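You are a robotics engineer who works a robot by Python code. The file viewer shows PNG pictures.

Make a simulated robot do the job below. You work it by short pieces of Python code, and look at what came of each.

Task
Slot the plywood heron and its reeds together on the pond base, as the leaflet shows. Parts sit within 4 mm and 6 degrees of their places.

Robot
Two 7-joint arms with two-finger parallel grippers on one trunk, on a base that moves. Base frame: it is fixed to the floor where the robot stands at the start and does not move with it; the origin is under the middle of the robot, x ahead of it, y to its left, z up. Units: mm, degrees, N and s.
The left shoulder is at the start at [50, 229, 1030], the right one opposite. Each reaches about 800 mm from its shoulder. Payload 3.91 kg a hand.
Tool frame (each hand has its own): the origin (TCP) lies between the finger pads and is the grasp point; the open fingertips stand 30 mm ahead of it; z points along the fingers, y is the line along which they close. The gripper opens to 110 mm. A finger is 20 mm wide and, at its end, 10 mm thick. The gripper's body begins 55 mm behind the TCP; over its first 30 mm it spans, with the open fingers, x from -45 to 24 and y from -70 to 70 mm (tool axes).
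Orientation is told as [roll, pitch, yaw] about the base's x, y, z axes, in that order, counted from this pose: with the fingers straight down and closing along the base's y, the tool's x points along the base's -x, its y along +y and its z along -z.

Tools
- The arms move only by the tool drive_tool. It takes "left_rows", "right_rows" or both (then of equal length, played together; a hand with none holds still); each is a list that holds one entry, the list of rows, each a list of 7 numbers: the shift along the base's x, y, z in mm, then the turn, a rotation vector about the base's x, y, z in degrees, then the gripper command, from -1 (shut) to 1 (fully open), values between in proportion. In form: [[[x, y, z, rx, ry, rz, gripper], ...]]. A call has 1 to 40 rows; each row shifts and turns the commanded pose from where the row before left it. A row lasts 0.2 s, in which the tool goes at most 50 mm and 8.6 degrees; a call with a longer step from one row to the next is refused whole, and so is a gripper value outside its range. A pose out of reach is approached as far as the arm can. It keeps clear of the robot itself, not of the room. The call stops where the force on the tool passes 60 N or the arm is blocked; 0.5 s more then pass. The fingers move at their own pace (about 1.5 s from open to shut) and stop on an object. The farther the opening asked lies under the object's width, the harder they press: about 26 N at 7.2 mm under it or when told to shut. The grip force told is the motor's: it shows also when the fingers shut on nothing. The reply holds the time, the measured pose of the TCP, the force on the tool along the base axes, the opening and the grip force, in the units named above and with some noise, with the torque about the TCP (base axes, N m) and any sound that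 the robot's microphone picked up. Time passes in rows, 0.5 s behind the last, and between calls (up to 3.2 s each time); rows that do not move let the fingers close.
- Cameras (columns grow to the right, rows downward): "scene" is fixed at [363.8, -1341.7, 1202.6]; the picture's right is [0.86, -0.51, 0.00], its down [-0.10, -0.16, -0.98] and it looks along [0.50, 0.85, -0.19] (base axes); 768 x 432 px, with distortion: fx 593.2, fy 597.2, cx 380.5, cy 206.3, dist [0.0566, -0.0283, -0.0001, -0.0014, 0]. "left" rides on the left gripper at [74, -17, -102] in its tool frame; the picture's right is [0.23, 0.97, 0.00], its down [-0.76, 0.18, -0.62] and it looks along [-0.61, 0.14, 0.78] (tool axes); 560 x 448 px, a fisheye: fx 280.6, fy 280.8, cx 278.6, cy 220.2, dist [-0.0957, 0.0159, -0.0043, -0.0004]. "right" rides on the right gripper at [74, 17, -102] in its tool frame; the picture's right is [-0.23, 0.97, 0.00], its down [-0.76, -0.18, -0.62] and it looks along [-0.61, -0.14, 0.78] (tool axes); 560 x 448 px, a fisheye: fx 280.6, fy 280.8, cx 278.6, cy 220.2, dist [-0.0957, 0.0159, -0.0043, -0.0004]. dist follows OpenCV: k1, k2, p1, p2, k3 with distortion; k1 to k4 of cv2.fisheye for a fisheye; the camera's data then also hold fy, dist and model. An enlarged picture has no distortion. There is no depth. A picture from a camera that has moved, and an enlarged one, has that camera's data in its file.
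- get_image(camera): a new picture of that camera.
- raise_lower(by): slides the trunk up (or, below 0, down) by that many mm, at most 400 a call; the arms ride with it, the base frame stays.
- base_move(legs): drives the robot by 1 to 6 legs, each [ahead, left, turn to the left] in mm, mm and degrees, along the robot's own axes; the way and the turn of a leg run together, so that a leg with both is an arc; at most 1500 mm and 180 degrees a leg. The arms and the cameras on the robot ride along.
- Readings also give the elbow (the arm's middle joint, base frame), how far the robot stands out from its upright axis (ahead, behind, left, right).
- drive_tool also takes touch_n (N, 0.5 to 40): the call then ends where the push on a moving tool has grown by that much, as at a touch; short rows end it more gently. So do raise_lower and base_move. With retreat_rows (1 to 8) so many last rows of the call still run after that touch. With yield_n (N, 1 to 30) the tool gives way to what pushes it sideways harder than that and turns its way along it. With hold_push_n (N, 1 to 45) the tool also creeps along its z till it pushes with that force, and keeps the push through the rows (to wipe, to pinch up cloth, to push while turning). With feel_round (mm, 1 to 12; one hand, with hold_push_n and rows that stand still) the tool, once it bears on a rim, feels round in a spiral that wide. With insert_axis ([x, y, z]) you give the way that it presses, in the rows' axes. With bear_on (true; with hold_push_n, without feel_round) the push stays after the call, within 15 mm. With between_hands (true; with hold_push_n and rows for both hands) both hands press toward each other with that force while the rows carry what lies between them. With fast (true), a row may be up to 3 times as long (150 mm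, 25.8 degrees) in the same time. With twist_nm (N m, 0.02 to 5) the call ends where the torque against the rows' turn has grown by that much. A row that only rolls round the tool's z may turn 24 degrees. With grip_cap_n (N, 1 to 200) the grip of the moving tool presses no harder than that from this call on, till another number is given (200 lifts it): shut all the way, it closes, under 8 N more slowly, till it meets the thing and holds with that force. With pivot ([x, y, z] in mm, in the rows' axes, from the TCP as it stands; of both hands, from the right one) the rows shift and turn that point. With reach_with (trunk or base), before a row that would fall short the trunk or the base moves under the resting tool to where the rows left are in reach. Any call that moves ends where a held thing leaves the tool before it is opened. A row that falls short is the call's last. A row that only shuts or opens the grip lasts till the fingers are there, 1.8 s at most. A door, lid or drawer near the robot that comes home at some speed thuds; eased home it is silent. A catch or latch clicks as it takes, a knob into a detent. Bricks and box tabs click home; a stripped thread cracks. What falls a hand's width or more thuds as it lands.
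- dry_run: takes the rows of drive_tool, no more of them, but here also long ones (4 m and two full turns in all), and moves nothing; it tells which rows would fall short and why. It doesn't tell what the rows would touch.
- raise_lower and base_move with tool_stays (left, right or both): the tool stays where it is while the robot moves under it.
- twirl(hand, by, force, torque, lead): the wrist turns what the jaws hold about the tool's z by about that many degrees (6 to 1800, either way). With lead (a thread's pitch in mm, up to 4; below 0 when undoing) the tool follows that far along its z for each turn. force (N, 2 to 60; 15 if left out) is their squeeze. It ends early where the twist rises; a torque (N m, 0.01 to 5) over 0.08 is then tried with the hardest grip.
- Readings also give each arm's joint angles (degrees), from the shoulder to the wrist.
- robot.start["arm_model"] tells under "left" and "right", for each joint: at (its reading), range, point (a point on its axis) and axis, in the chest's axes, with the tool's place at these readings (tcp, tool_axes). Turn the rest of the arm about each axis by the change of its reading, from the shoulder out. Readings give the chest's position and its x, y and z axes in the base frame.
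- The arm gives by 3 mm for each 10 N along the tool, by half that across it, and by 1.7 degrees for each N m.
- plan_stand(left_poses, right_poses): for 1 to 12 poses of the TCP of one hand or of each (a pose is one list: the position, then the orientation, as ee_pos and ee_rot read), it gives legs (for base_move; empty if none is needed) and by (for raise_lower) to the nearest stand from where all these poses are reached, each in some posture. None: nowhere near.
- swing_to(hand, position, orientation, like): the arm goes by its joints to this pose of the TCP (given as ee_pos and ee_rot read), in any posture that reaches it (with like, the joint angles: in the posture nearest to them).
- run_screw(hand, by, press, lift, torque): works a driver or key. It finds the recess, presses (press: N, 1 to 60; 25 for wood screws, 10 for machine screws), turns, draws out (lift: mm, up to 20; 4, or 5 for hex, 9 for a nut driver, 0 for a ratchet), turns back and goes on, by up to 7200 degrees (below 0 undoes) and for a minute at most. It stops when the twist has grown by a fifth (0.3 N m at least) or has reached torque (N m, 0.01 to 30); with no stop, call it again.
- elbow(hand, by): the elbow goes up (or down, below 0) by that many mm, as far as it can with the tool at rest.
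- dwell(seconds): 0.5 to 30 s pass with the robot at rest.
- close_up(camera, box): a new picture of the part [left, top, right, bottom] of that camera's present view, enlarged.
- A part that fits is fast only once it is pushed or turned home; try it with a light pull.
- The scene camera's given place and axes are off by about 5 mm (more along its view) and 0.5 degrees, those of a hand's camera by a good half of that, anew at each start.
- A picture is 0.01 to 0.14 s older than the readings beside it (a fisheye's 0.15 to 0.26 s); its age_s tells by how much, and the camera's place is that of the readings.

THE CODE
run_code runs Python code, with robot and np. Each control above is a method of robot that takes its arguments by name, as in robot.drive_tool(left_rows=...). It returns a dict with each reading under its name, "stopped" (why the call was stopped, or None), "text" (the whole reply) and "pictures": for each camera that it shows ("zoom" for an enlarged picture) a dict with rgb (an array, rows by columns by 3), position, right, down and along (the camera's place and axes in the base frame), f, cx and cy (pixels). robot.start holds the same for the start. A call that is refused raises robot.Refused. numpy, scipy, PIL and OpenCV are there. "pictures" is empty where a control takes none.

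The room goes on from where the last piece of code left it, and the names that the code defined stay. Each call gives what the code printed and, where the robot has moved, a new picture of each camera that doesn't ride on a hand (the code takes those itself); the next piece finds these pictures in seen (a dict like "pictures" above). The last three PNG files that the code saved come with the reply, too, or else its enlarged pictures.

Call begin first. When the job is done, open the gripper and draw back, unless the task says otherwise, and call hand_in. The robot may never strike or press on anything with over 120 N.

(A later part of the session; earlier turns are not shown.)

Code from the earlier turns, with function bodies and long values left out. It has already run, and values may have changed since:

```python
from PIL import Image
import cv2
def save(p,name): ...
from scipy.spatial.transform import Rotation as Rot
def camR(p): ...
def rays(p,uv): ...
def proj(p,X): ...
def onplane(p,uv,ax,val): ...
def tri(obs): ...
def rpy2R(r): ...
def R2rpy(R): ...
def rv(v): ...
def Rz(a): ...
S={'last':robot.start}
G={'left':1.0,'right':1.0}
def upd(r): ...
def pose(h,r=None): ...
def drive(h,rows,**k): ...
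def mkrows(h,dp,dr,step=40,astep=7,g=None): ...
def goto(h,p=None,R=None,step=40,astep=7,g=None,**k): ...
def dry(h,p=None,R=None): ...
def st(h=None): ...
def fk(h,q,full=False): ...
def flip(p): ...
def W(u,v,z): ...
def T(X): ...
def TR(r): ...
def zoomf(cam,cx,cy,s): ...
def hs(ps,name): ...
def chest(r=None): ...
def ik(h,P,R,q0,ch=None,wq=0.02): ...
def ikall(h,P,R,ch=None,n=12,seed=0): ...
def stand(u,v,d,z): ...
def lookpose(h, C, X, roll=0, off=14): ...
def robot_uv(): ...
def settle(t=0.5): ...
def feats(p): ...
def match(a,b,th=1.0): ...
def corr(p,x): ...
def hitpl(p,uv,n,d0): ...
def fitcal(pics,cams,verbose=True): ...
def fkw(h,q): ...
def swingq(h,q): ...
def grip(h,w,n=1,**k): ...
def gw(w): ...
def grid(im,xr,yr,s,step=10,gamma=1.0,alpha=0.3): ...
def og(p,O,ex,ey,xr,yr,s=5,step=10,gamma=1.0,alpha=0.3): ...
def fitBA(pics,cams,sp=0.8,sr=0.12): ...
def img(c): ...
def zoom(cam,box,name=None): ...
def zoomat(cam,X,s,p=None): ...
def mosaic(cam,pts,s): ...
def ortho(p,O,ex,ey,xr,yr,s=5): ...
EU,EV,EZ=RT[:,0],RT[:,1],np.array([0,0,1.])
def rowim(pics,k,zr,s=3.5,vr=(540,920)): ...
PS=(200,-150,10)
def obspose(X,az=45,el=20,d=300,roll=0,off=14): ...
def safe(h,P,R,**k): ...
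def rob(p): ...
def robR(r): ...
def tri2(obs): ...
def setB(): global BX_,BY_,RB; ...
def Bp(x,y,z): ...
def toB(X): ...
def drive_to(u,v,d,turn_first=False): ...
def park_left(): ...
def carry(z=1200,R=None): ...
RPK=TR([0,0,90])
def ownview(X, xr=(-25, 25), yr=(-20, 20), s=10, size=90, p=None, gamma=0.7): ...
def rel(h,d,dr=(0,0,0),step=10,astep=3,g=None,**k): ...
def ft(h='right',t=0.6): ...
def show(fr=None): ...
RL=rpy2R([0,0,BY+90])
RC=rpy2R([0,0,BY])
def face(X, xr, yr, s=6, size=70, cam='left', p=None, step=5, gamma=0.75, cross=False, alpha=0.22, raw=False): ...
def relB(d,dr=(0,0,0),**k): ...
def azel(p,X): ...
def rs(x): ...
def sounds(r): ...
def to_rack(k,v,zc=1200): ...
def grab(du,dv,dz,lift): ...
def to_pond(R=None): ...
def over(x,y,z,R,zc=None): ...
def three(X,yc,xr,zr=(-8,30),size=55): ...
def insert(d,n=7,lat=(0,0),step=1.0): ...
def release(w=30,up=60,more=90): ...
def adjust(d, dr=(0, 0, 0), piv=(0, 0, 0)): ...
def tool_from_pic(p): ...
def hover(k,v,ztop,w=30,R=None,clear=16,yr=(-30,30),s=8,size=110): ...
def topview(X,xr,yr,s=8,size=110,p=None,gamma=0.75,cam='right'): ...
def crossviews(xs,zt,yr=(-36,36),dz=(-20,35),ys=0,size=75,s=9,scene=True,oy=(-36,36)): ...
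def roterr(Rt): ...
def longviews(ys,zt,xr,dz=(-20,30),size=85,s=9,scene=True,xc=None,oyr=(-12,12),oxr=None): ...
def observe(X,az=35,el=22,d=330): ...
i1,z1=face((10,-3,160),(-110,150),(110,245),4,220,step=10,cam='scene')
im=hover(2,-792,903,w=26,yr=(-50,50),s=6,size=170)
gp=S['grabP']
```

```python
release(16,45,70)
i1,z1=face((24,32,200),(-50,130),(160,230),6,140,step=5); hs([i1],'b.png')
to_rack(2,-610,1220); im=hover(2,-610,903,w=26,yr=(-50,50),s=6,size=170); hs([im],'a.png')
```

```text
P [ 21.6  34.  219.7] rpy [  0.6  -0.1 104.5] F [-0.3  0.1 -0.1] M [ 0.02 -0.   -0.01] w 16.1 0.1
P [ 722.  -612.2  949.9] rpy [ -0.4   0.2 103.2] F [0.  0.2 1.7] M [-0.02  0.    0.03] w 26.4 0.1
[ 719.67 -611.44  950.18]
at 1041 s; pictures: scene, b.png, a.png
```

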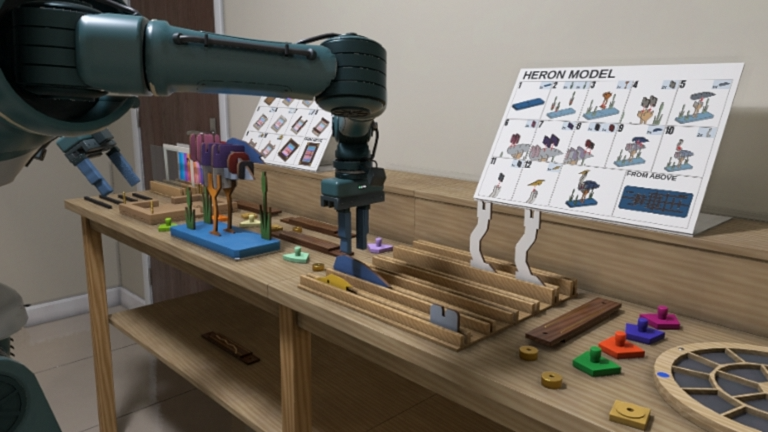

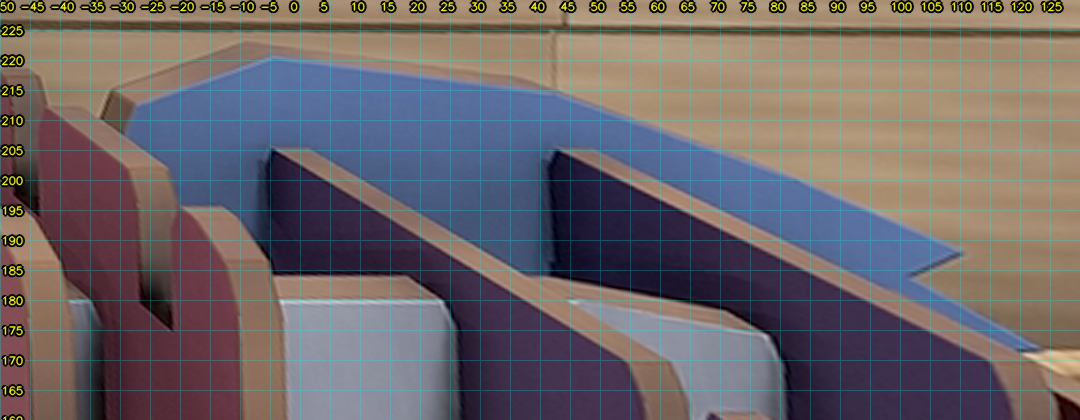

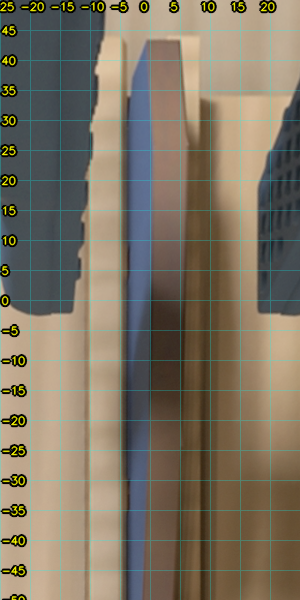

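```python
e=roterr(RPK)@RB.T; rel('right',[0,0,0],e)
grab(2.8,0,-42,300); gp=S['grabP']
to_pond(); over(23.5,-31,207+8+(gp[2]-857),RL)
observe((24,-32,210),42,15,350)
z1,z3=longviews(-31,206.5,(-15,65),dz=(-24,32),oyr=(-12,14))
```

```text
P [ 723.7 -611.7  906.6] rpy [  0.   -0.1 103.8] F [ 0.3  0.1 -0.2] M [ 0.02  0.03 -0.03] w 5.3 26.1
P [ 723.5 -609.6 1208. ] rpy [  0.3   0.2 103.6] F [-0.9 -1.1 -0.5] M [-0.01  0.   -0.02] w 5.3 26.3
P [ 23.8 -30.7 264. ] rpy [  0.    0.3 104.1] F [ 0.1  0.2 -0.2] M [ 0.04 -0.    0.  ] w 5.3 25.8
observer 45 320 [-115. -152.  309.]
left dir [-1.05 -1.    0.38]
scene dir [ 1.82 -1.    0.18]
own cam [100.1 -51.  367. ] tcp [ 25.1 -31.5 265.6]
at 1068 s; pictures: scene, a.png
```

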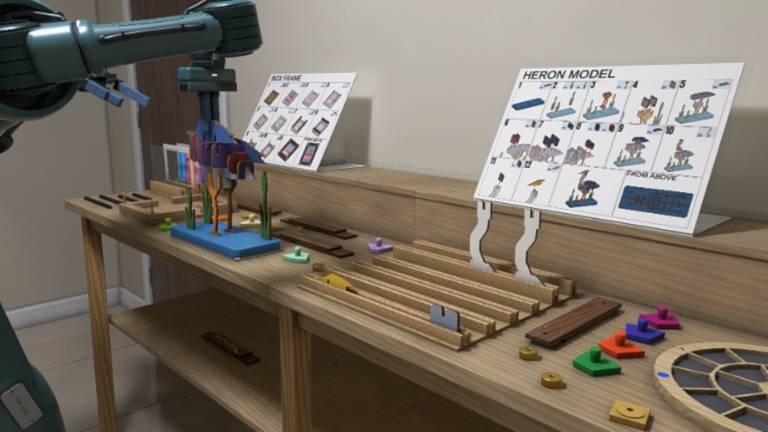

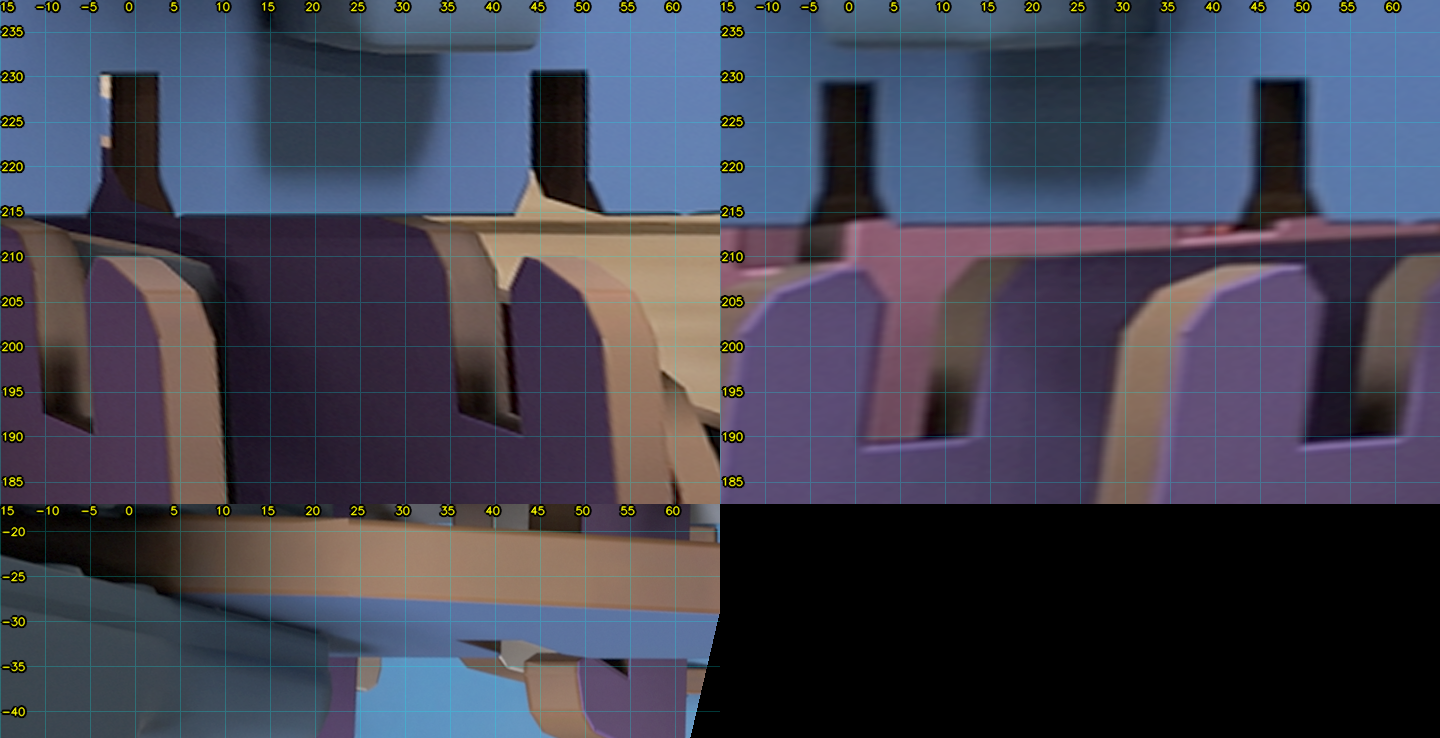

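```python
insert(12,n=2.5,lat=(-0.65,1.4),step=0.8)
z1,z3=longviews(-31,206.5,(-15,65),dz=(-24,22),oyr=(-10,10))
```

```text
sank 10.4 []
P [ 24.7 -28.1 253.5] rpy [  0.    0.4 104.1] F [-0.5  0.3  0.4] M [-0.   -0.01 -0.01] w 5.3 25.9
left dir [-1.05 -1.    0.38]
scene dir [ 1.82 -1.    0.18]
own cam [ 99.8 -49.4 356. ] tcp [ 24.6 -30.  254.7]
at 1073 s; pictures: scene, a.png
```

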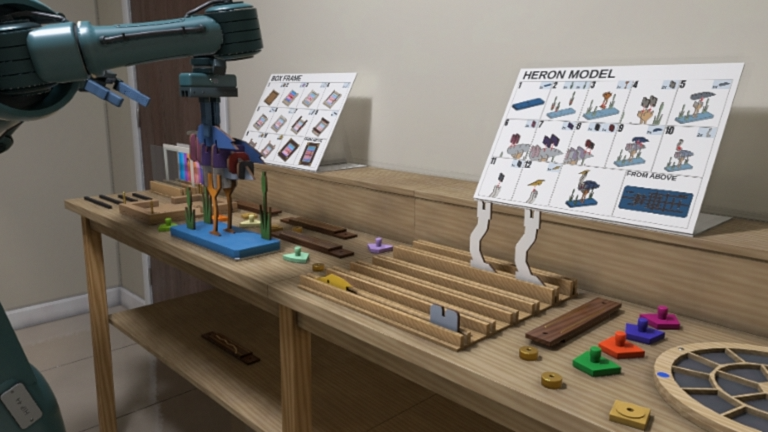

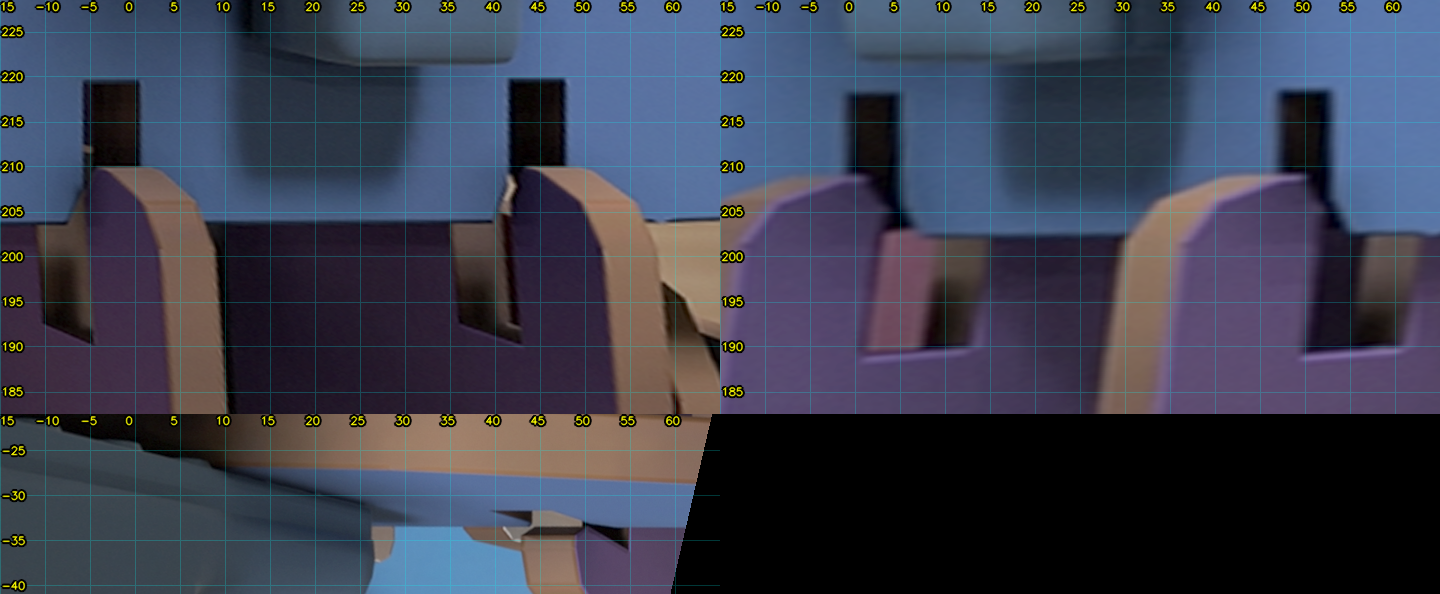

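```python
r=relB([0,-3.3,-17],step=0.7,touch_n=2.5); show('B')
if not r['stopped']:
    r=relB([0,-0.3,-16],step=0.8,touch_n=2.5); show('B')
z1,z3=longviews(-34,206,(-40,80),dz=(-55,22),s=6,size=120,oyr=(-10,10))
```

```text
P [ 23.6 -31.  235. ] rpy [  0.    0.4 104.1] F [-0.6  0.6 -0.1] M [-0.01  0.02 -0.01] w 5.3 26.2
P [ 23.5 -32.4 219.3] rpy [  0.    0.3 104.1] F [0.5 0.5 1. ] M [-0.    0.03  0.03] w 5.3 26.2
left dir [-1.04 -1.    0.38]
scene dir [ 1.84 -1.    0.19]
own cam [ 98.  -52.5 323.2] tcp [ 22.8 -33.  221.9]
at 1083 s; pictures: scene, a.png
```

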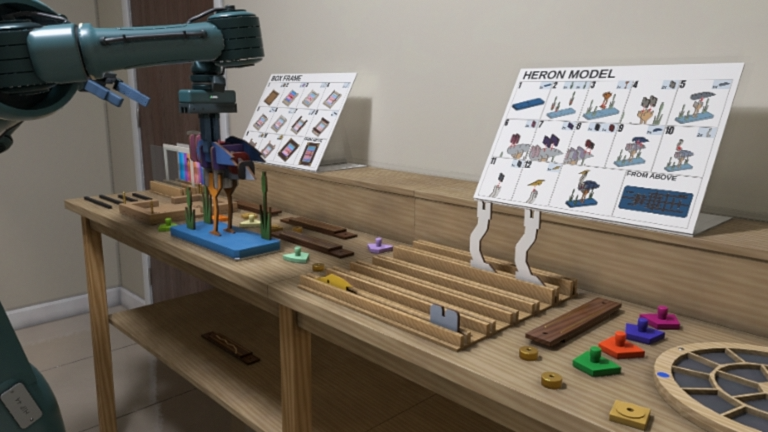

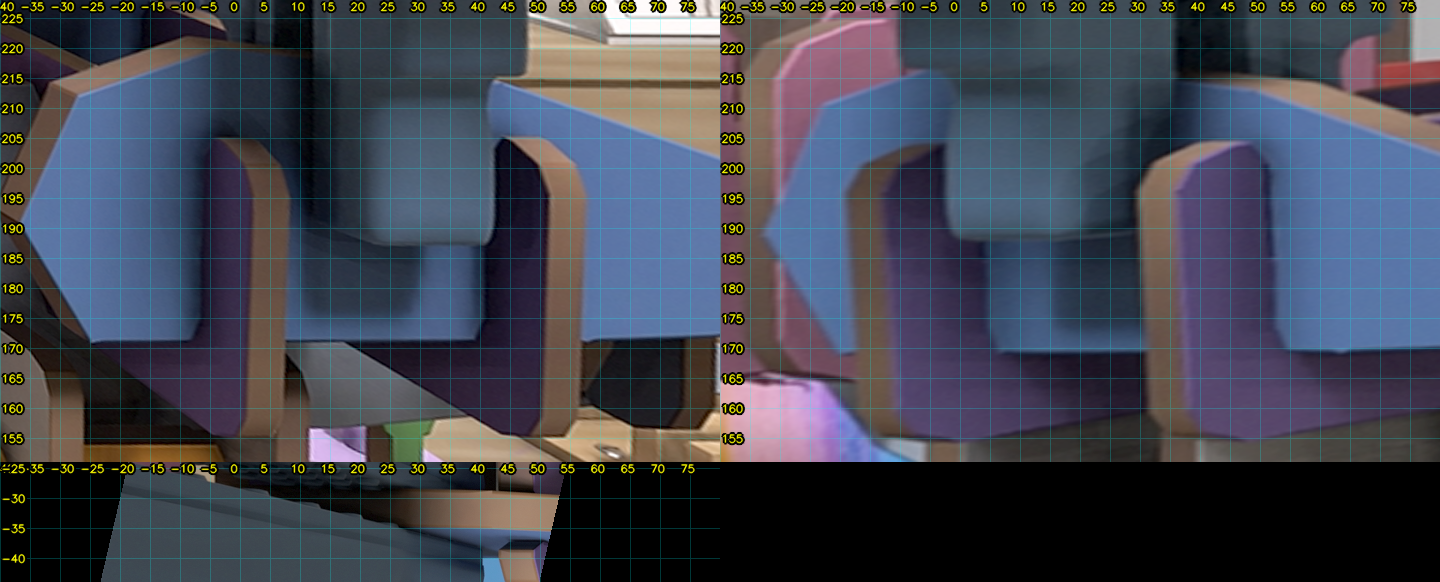

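```python
release(16,45,40)
safe('right',Bp(-100,19,300),RL); show('B')
p=img('right'); zz=[zoomat('right',Bp(x,0,215),150,p) for x in (-70,0,50)]; print(toB(p['position']))
i1=og(zz,Bp(0,0,220),BX_,BY_,(-110,70),(-50,50),6,10,0.75,0.22)
i2,z1=face((24,-37,200),(-50,130),(150,230),6,150,step=5)
Image.fromarray(np.vstack([i1,i2])).save('a.png')
```

```text
P [ 24.8 -32.3 219.2] rpy [  0.    0.3 104.1] F [-0.8 -1.  -0.1] M [-0.   -0.01 -0.01] w 16.2 0.1
P [-102.2   19.7  298.1] rpy [ -0.1  -0.1 104.7] F [-0.5 -0.2  0.6] M [-0.   -0.01  0.02] w 16.2 0.1
[-25.55  -0.21 400.15]
at 1090 s; pictures: scene, a.png
```

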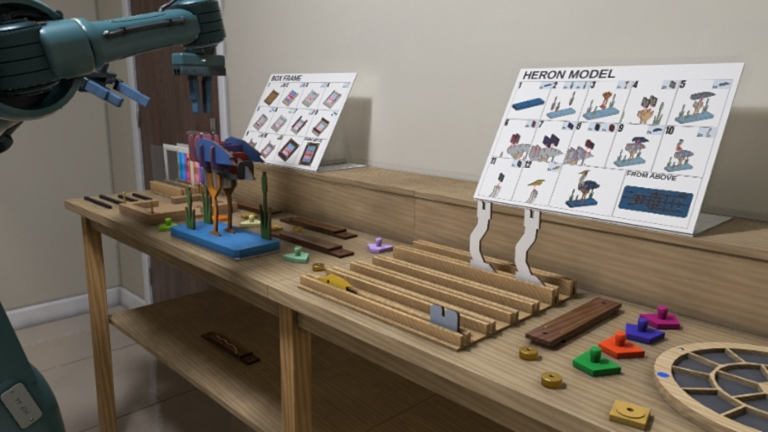

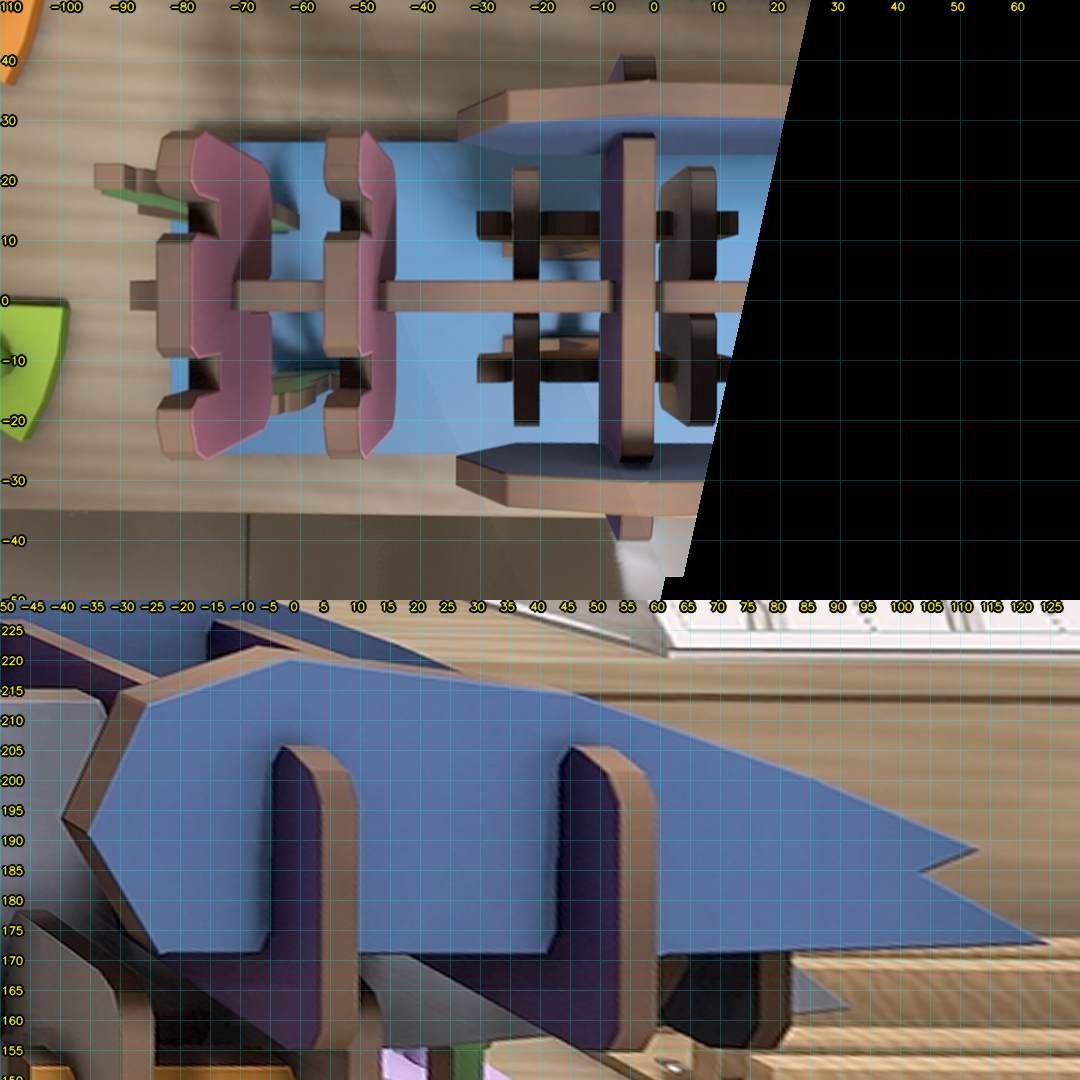

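```python
safe('right',Bp(60,-40,330),RL)
park_left(); carry(1220)
print(S['last']['trunk travel left (down, up)'])
upd(robot.raise_lower(by=float(S['last']['trunk travel left (down, up)'][1]-8))); st()
for P,R in [(W(903,-762,1280),RPK),(Bp(-66,14,400),RL),(Bp(-66,0,440),RC),(Bp(-66,0,440),RL)]:
    ch=stand(295,-532,30,1275) if R is RPK else chest()
    q,e,m,el=ik('right',P,R,np.array(S['last']['right_joint angles']),ch); print(q.round(),round(e,1),round(m))
to_rack(5,-762,1220); im=hover(5,-762,1006,w=26,yr=(-30,30),s=8,size=120); hs([im],'a.png')
```

```text
[-462.0, 41.0]
left [454.4, 244.4, 1063.2] [-0.3, -35.1, -30.6] F [0.0, -0.2, 0.0] T [0.03, -0.01, 0.0] w 110.1 0.0 q [18.1, 82.5, -28.7, 137.3, 80.8, -53.3, -5.4] elb [86.4, 415.5, 1234.3]
right [758.6, -308.8, 1256.2] [-0.3, 0.1, 94.3] F [0.1, -0.5, 0.1] T [0.03, -0.02, 0.02] w 16.2 0.0 q [113.9, 72.2, -87.3, 98.6, 101.4, -113.8, -41.1] elb [579.5, -515.1, 1319.0]
t 1096.2 robot [230.2, -106.5, 24.3] out [463.0, 295.0, 602.0, 578.0] chest [227.7, -105.5, 1273.9]
[ 136.   72. -114.   80.  100. -112.  -53.] 0.0 3
[ 119.   11. -102.   64.  118.  -97.  -29.] 0.0 18
[ 124.   10. -103.   62.  123. -100.   61.] 0.0 15
[ 124.   10. -103.   62.  122. -100.  -29.] 0.0 15
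P [ 904.5 -762.6 1051.4] rpy [  0.1   0.1 103.5] F [ 0.7 -0.5  0.7] M [ 0.    0.   -0.02] w 26.0 0.1
[ 903.31 -762.54 1051.86]
at 1107 s; pictures: scene, a.png
```

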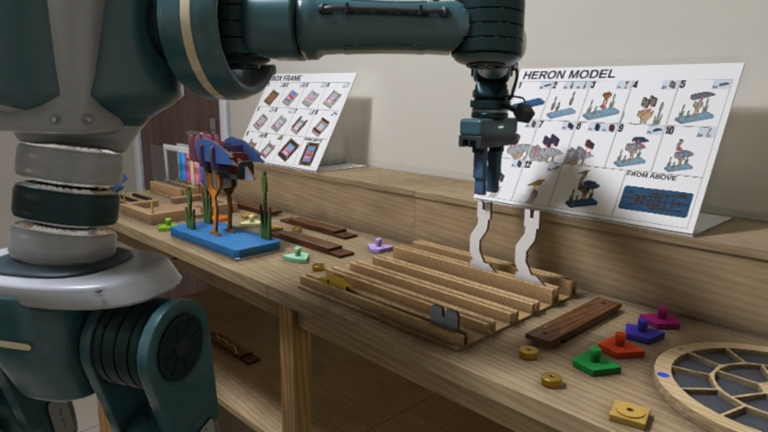

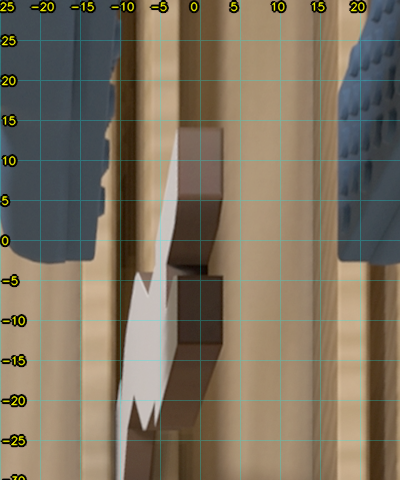

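```python
grab(0,0.5,-43,200); gp=S['grabP']
to_pond(); safe('right',Bp(215,0,345),RL); safe('right',Bp(190,14,410),RL)
over(-66,14.5,222+12+(gp[2]-856.5),RL,zc=410)
observe((-66,14,235),45,15,340)
z1,z3=longviews(14.5,222,(-105,-25),dz=(-22,42),oyr=(-12,14))
```

```text
P [ 903.5 -763.2 1007.8] rpy [ -0.    0.1 103. ] F [-0.1 -0.4 -0.3] M [-0.03 -0.02  0.  ] w 5.6 25.7
P [ 903.5 -761.2 1207. ] rpy [ -0.    0.1 103. ] F [ 0.9  0.9 -1. ] M [ 0.02  0.04 -0.03] w 5.3 26.1
P [-63.6  15.3 385.1] rpy [  0.    0.1 104.3] F [-0.1  0.3 -0.4] M [ 0.03 -0.01  0.  ] w 5.3 25.5
observer 45 340 [-219. -119.  339.]
left dir [-1.05 -1.    0.41]
scene dir [ 1.83 -1.    0.15]
own cam [ 12.   -6.1 486.3] tcp [-63.5  13.2 385.2]
at 1133 s; pictures: scene, a.png
```

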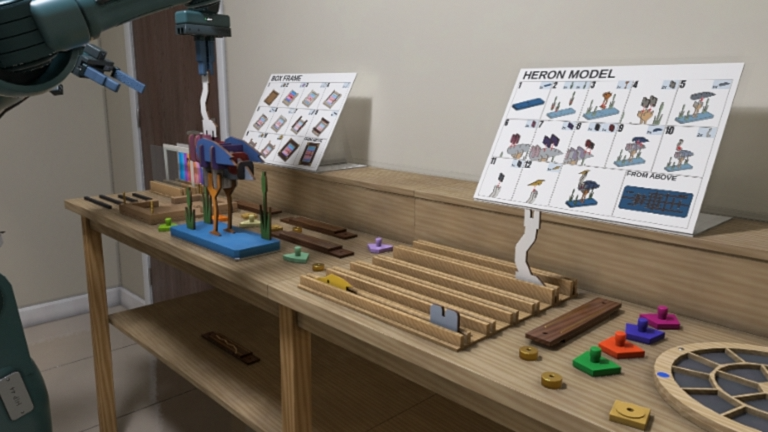

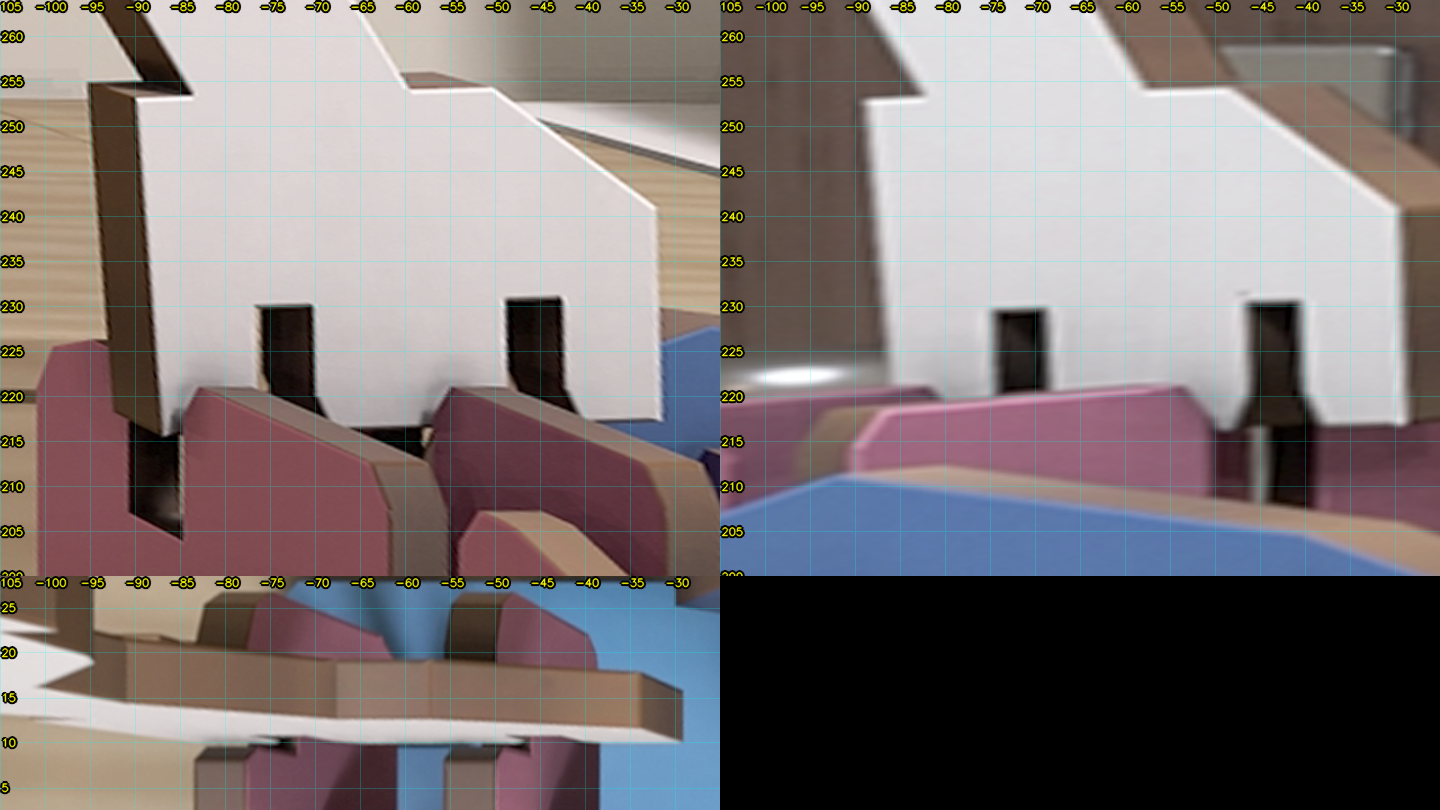

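```python
zz=zoomat('scene',Bp(-66,14,310),128); zz2=zoomat('scene',Bp(-66,14,370),128); zz3=zoomat('scene',Bp(-66,14,250),128)
i1=og([zz,zz2,zz3],Bp(0,11.5,0),BX_,EZ,(-110,-20),(205,400),4,10,0.8,0.22)
p=img('left'); zl=[zoomat('left',Bp(-66,14,z),110,p) for z in (240,300,350)]
i2=og(zl,Bp(0,11.5,0),BX_,EZ,(-110,-20),(205,400),4,10,0.8,0.22)
zo=flip(zoomat('right',pose('right')[0]-[0,0,30],110))
hs([i1,i2],'a.png'); save(zo,'b.png')
```

```text
at 1133 s; pictures: a.png, b.png
```

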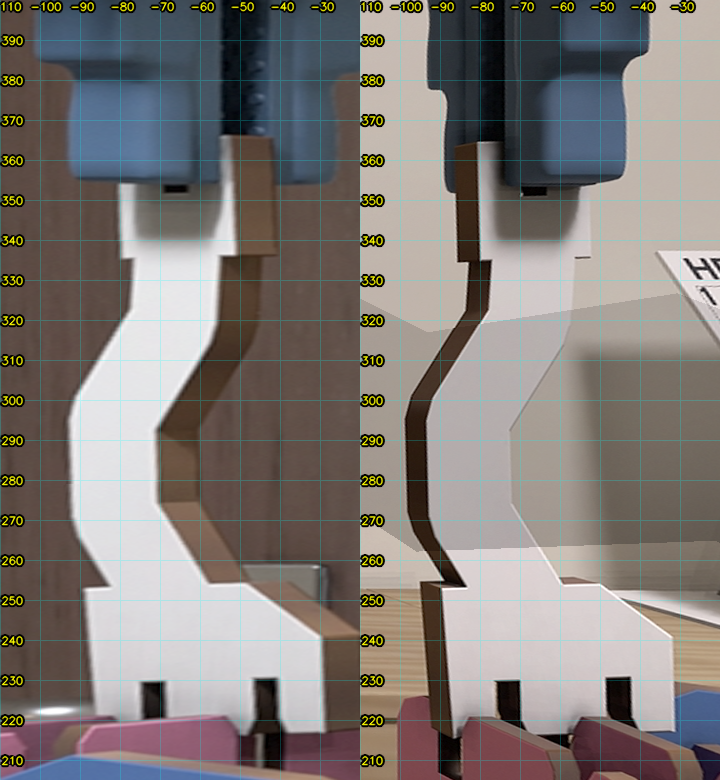

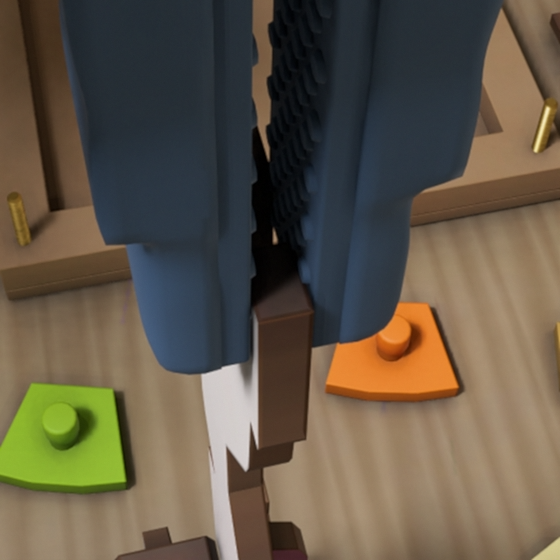

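```python
r=relB([0,0,8],step=1.5,touch_n=3)
adjust((-9.4,-0.4,0),(0,1.7,0),(3,0,-165))
z1,z3=longviews(14.5,222,(-100,-30),dz=(-20,36),oyr=(-10,12))
```

```text
P [-68.8  13.8 392.4] rpy [  0.1  -1.7 104.3] F [-0.1 -0.7 -0.2] M [0.01 0.02 0.01] w 5.3 25.9
left dir [-1.05 -1.    0.41]
scene dir [ 1.83 -1.    0.15]
own cam [  8.9  -6.8 492.1] tcp [-69.5  12.5 393.3]
at 1136 s; pictures: scene, a.png
```

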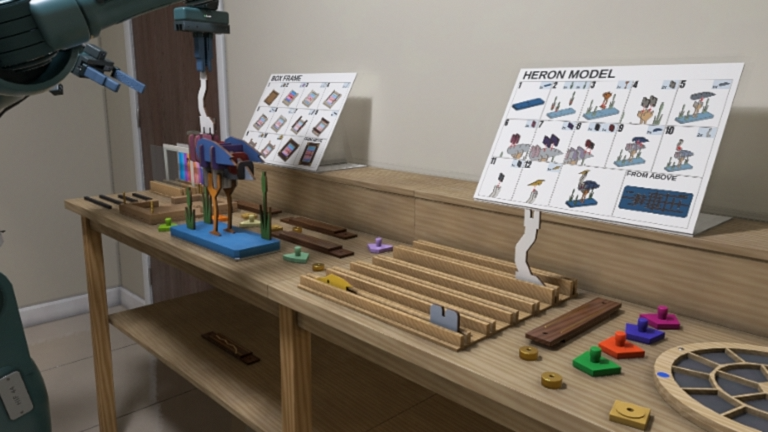

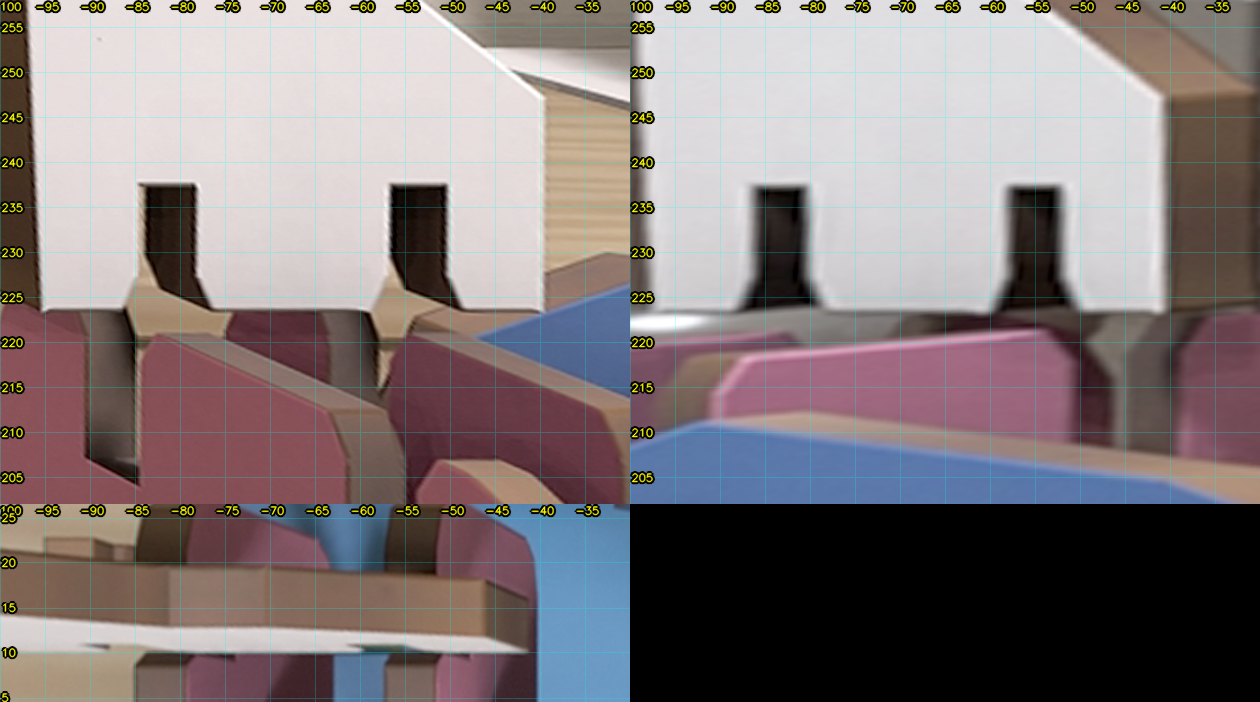

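```python
insert(33.5,n=2.5,lat=(0.3,0.6),step=1.0)
z1,z3=longviews(14.5,222,(-100,-30),dz=(-40,16),oyr=(-10,12),s=8)
```

```text
sank 33.0 []
P [-68.6  15.  359.4] rpy [  0.1  -1.7 104.3] F [-0.3 -0.   0.5] M [ 0.01 -0.01  0.01] w 5.3 25.8
left dir [-1.05 -1.    0.41]
scene dir [ 1.83 -1.    0.15]
own cam [ 11.2  -5.3 457.9] tcp [-67.2  14.2 359.2]
at 1144 s; pictures: scene, a.png
```

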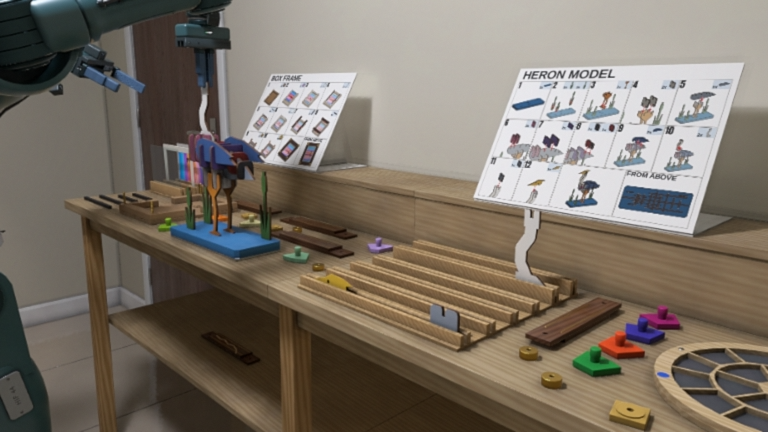

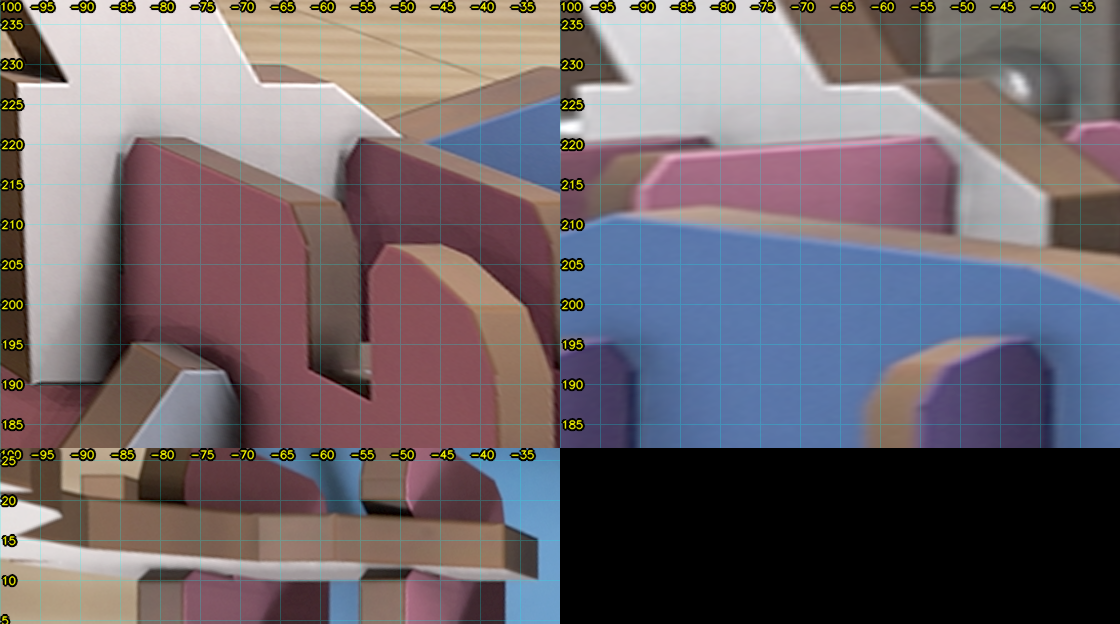

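```python
release(26,25,25)
def neckview():
    zs_=[zoomat('scene',Bp(-66,0,z),128) for z in (220,290,350)]
    i1=og(zs_,Bp(0,11.5,0),BX_,EZ,(-125,-20),(175,385),3,10,0.8,0.22)
    p=img('left'); zl=[zoomat('left',Bp(-66,0,z),110,p) for z in (220,280,340)]
    i2=og(zl,Bp(0,11.5,0),BX_,EZ,(-125,-20),(175,385),3,10,0.8,0.22)
    return [i1,i2]
hs(neckview(),'b.png')
safe('right',Bp(190,0,405),RL); safe('right',Bp(215,-20,345),RL)
def to_rack(k,v,zc=1200):
    park_left(); carry(zc)
    if k>=5: drive_to(295,v+230,30)
    elif k>=3: drive_to(240,v+200,20)
    else: drive_to(170,v+150,10)
to_rack(5,-859,1215); im=hover(5,-859,1006,w=26,yr=(-30,30),s=8,size=120); hs([im],'a.png')
```

```text
P [-68.6  14.9 359.4] rpy [  0.1  -1.7 104.3] F [0.3 0.7 1. ] M [-0.01  0.01  0.02] w 26.0 0.0
P [ 900.4 -855.7 1052.6] rpy [ -0.1   0.1 103.1] F [-1.   0.4  0.2] M [0.03 0.03 0.03] w 26.0 0.1
[ 899.34 -856.53 1053.84]
at 1165 s; pictures: scene, b.png, a.png
```

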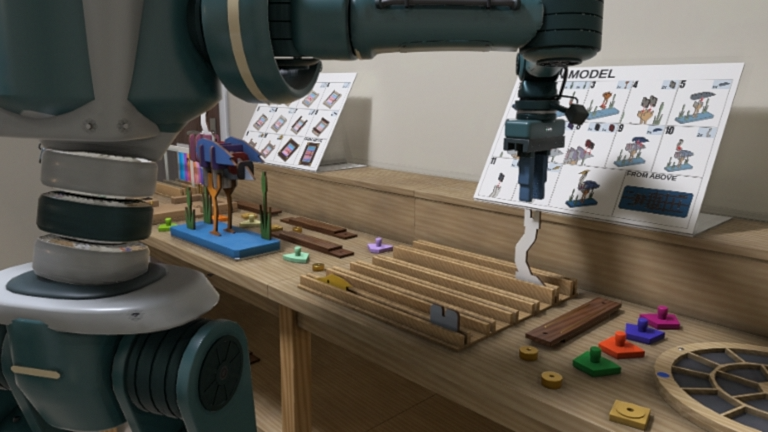

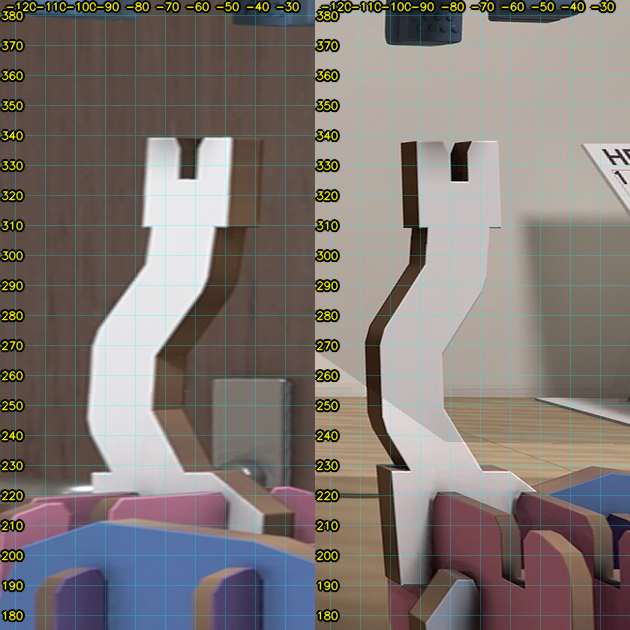

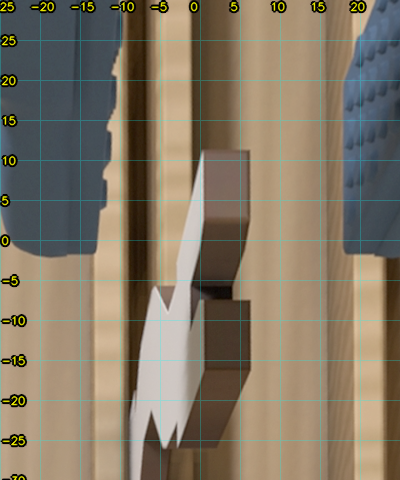

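```python
def gripview():
    P,R=pose('right'); z=zoomat('right',P+20*R[:,2],110); return cv2.resize(flip(z)['rgb'],(330,330))
rel('right',W(3.2,-2.4,0),(0,0,0.3)); r=rel('right',[0,0,-47],step=5,touch_n=4)
grip('right',12); grip('right',0); show(); S['grabP']=T(pose('right')[0])
gv=[gripview()]
r=rel('right',[0,0,35],step=2,touch_n=5); show(); gv.append(gripview())
rel('right',[0,0,60],step=10); show(); gv.append(gripview())
settle(5); gv.append(gripview())
hs(gv,'a.png')
```

```text
P [ 904.1 -861.4 1004.4] rpy [ -0.1   0.1 103.6] F [-0.2  0.5  0. ] M [-0.01  0.04 -0.03] w 5.7 25.9
P [ 904.3 -860.3 1040.3] rpy [ -0.2   0.1 103.6] F [ 0.6 -0.2 -0.2] M [ 0.    0.01 -0.02] w 5.7 26.1
P [ 904.3 -860.3 1100.3] rpy [ -0.1   0.1 103.6] F [-0.3  0.6 -0.5] M [0.   0.02 0.01] w 5.7 25.9
at 1181 s; pictures: scene, a.png
```

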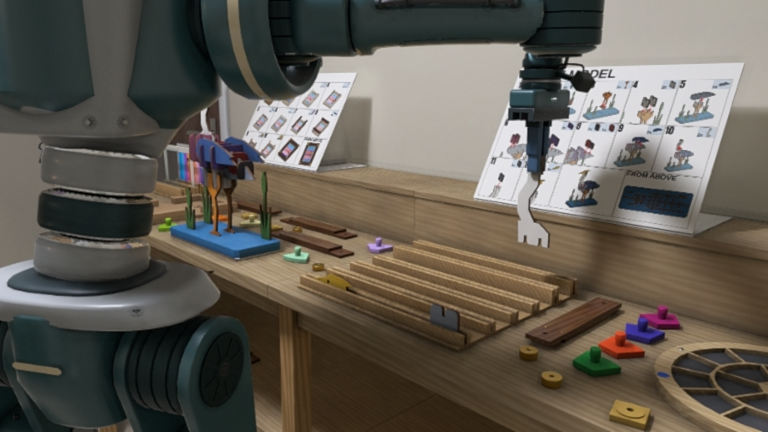

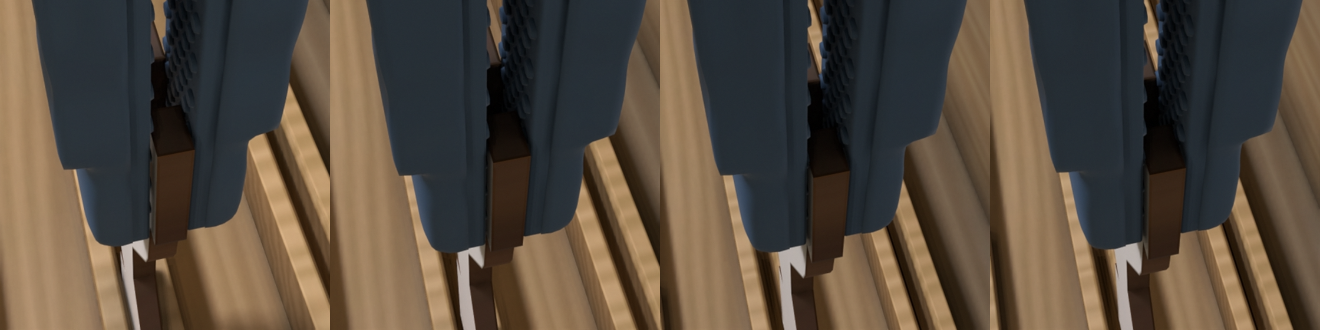

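```python
def smooth(P=None,R=None,vmax=6,amax=1.5,h='right',**k):
    p0,Rc=pose(h)
    dp=np.zeros(3) if P is None else np.array(P,float)-p0
    dr=np.zeros(3) if R is None else np.degrees(Rot.from_matrix(R@Rc.T).as_rotvec())
    d=dry(h,P,R)
    if not d.startswith('every'): raise RuntimeError(d)
    n=int(max(6,np.ceil(1.57*np.linalg.norm(dp)/vmax),np.ceil(1.57*np.linalg.norm(dr)/amax)))
    if n>40:
        m=int(np.ceil(n/40)); n=int(np.ceil(n/m)); dp=dp/m; dr=dr/m
    else: m=1
    w=np.diff((1-np.cos(np.linspace(0,np.pi,n+1)))/2)
    for j in range(m):
        r=drive(h,[list(dp*x)+list(dr*x)+[G[h]] for x in w],**k)
        if r['stopped']: break
    return r
gv=[gripview()]
smooth(pose('right')[0]+[0,0,100],vmax=4); gv.append(gripview())
smooth(rob([400,-400,1200]),robR([0,0,70]),vmax=8); gv.append(gripview()); show()
hs(gv,'a.png')
```

```text
P [ 842.9 -762.2 1201.6] rpy [  0.2  -0.2 113.7] F [0.2 0.1 0.2] M [0.   0.02 0.01] w 5.7 25.9
at 1195 s; pictures: scene, a.png
```

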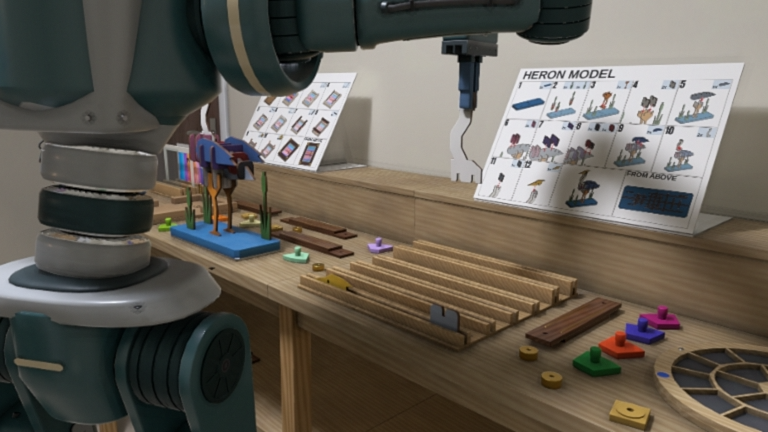

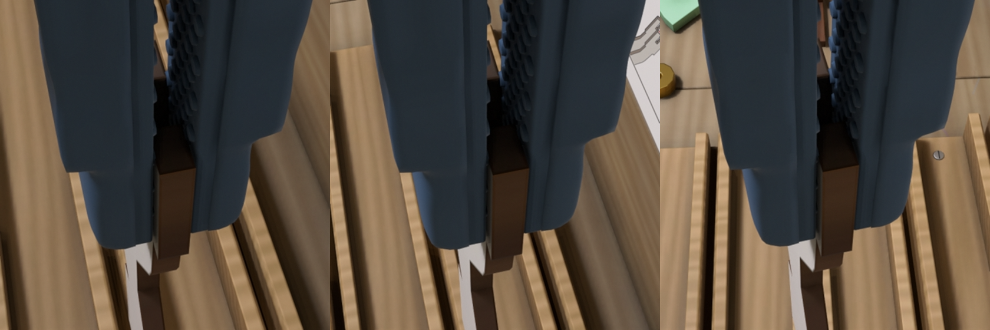

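```python
drive_to(*PS,turn_first=True); gv=[gripview()]
smooth(Bp(200,-14,410),RL,vmax=10); smooth(Bp(-72,-14,412),RL,vmax=10); gv.append(gripview()); show('B')
observe((-66,-14,240),45,15,330)
smooth(Bp(-72,-14,398),RL,vmax=3,touch_n=2.5); show('B')
z1,z3=longviews(-14,222,(-105,-25),dz=(-22,45),oyr=(-12,14),s=8)
hs(gv,'b.png')
```

```text
P [-71.2 -16.1 409.9] rpy [ -0.   -0.3 104.2] F [ 0.  -0.2  0.1] M [ 0.01  0.01 -0.01] w 5.7 25.8
observer 45 330 [-212. -141.  341.]
P [-72.4 -12.6 400.2] rpy [  0.3  -0.1 104.3] F [ 0.5  0.3 -1.1] M [-0.02  0.03  0.02] w 5.7 25.9
left dir [-1.06 -1.    0.45]
scene dir [ 1.91 -1.    0.16]
own cam [  1.9 -33.4 501.4] tcp [-73.6 -14.7 400.2]
at 1222 s; pictures: scene, a.png, b.png
```

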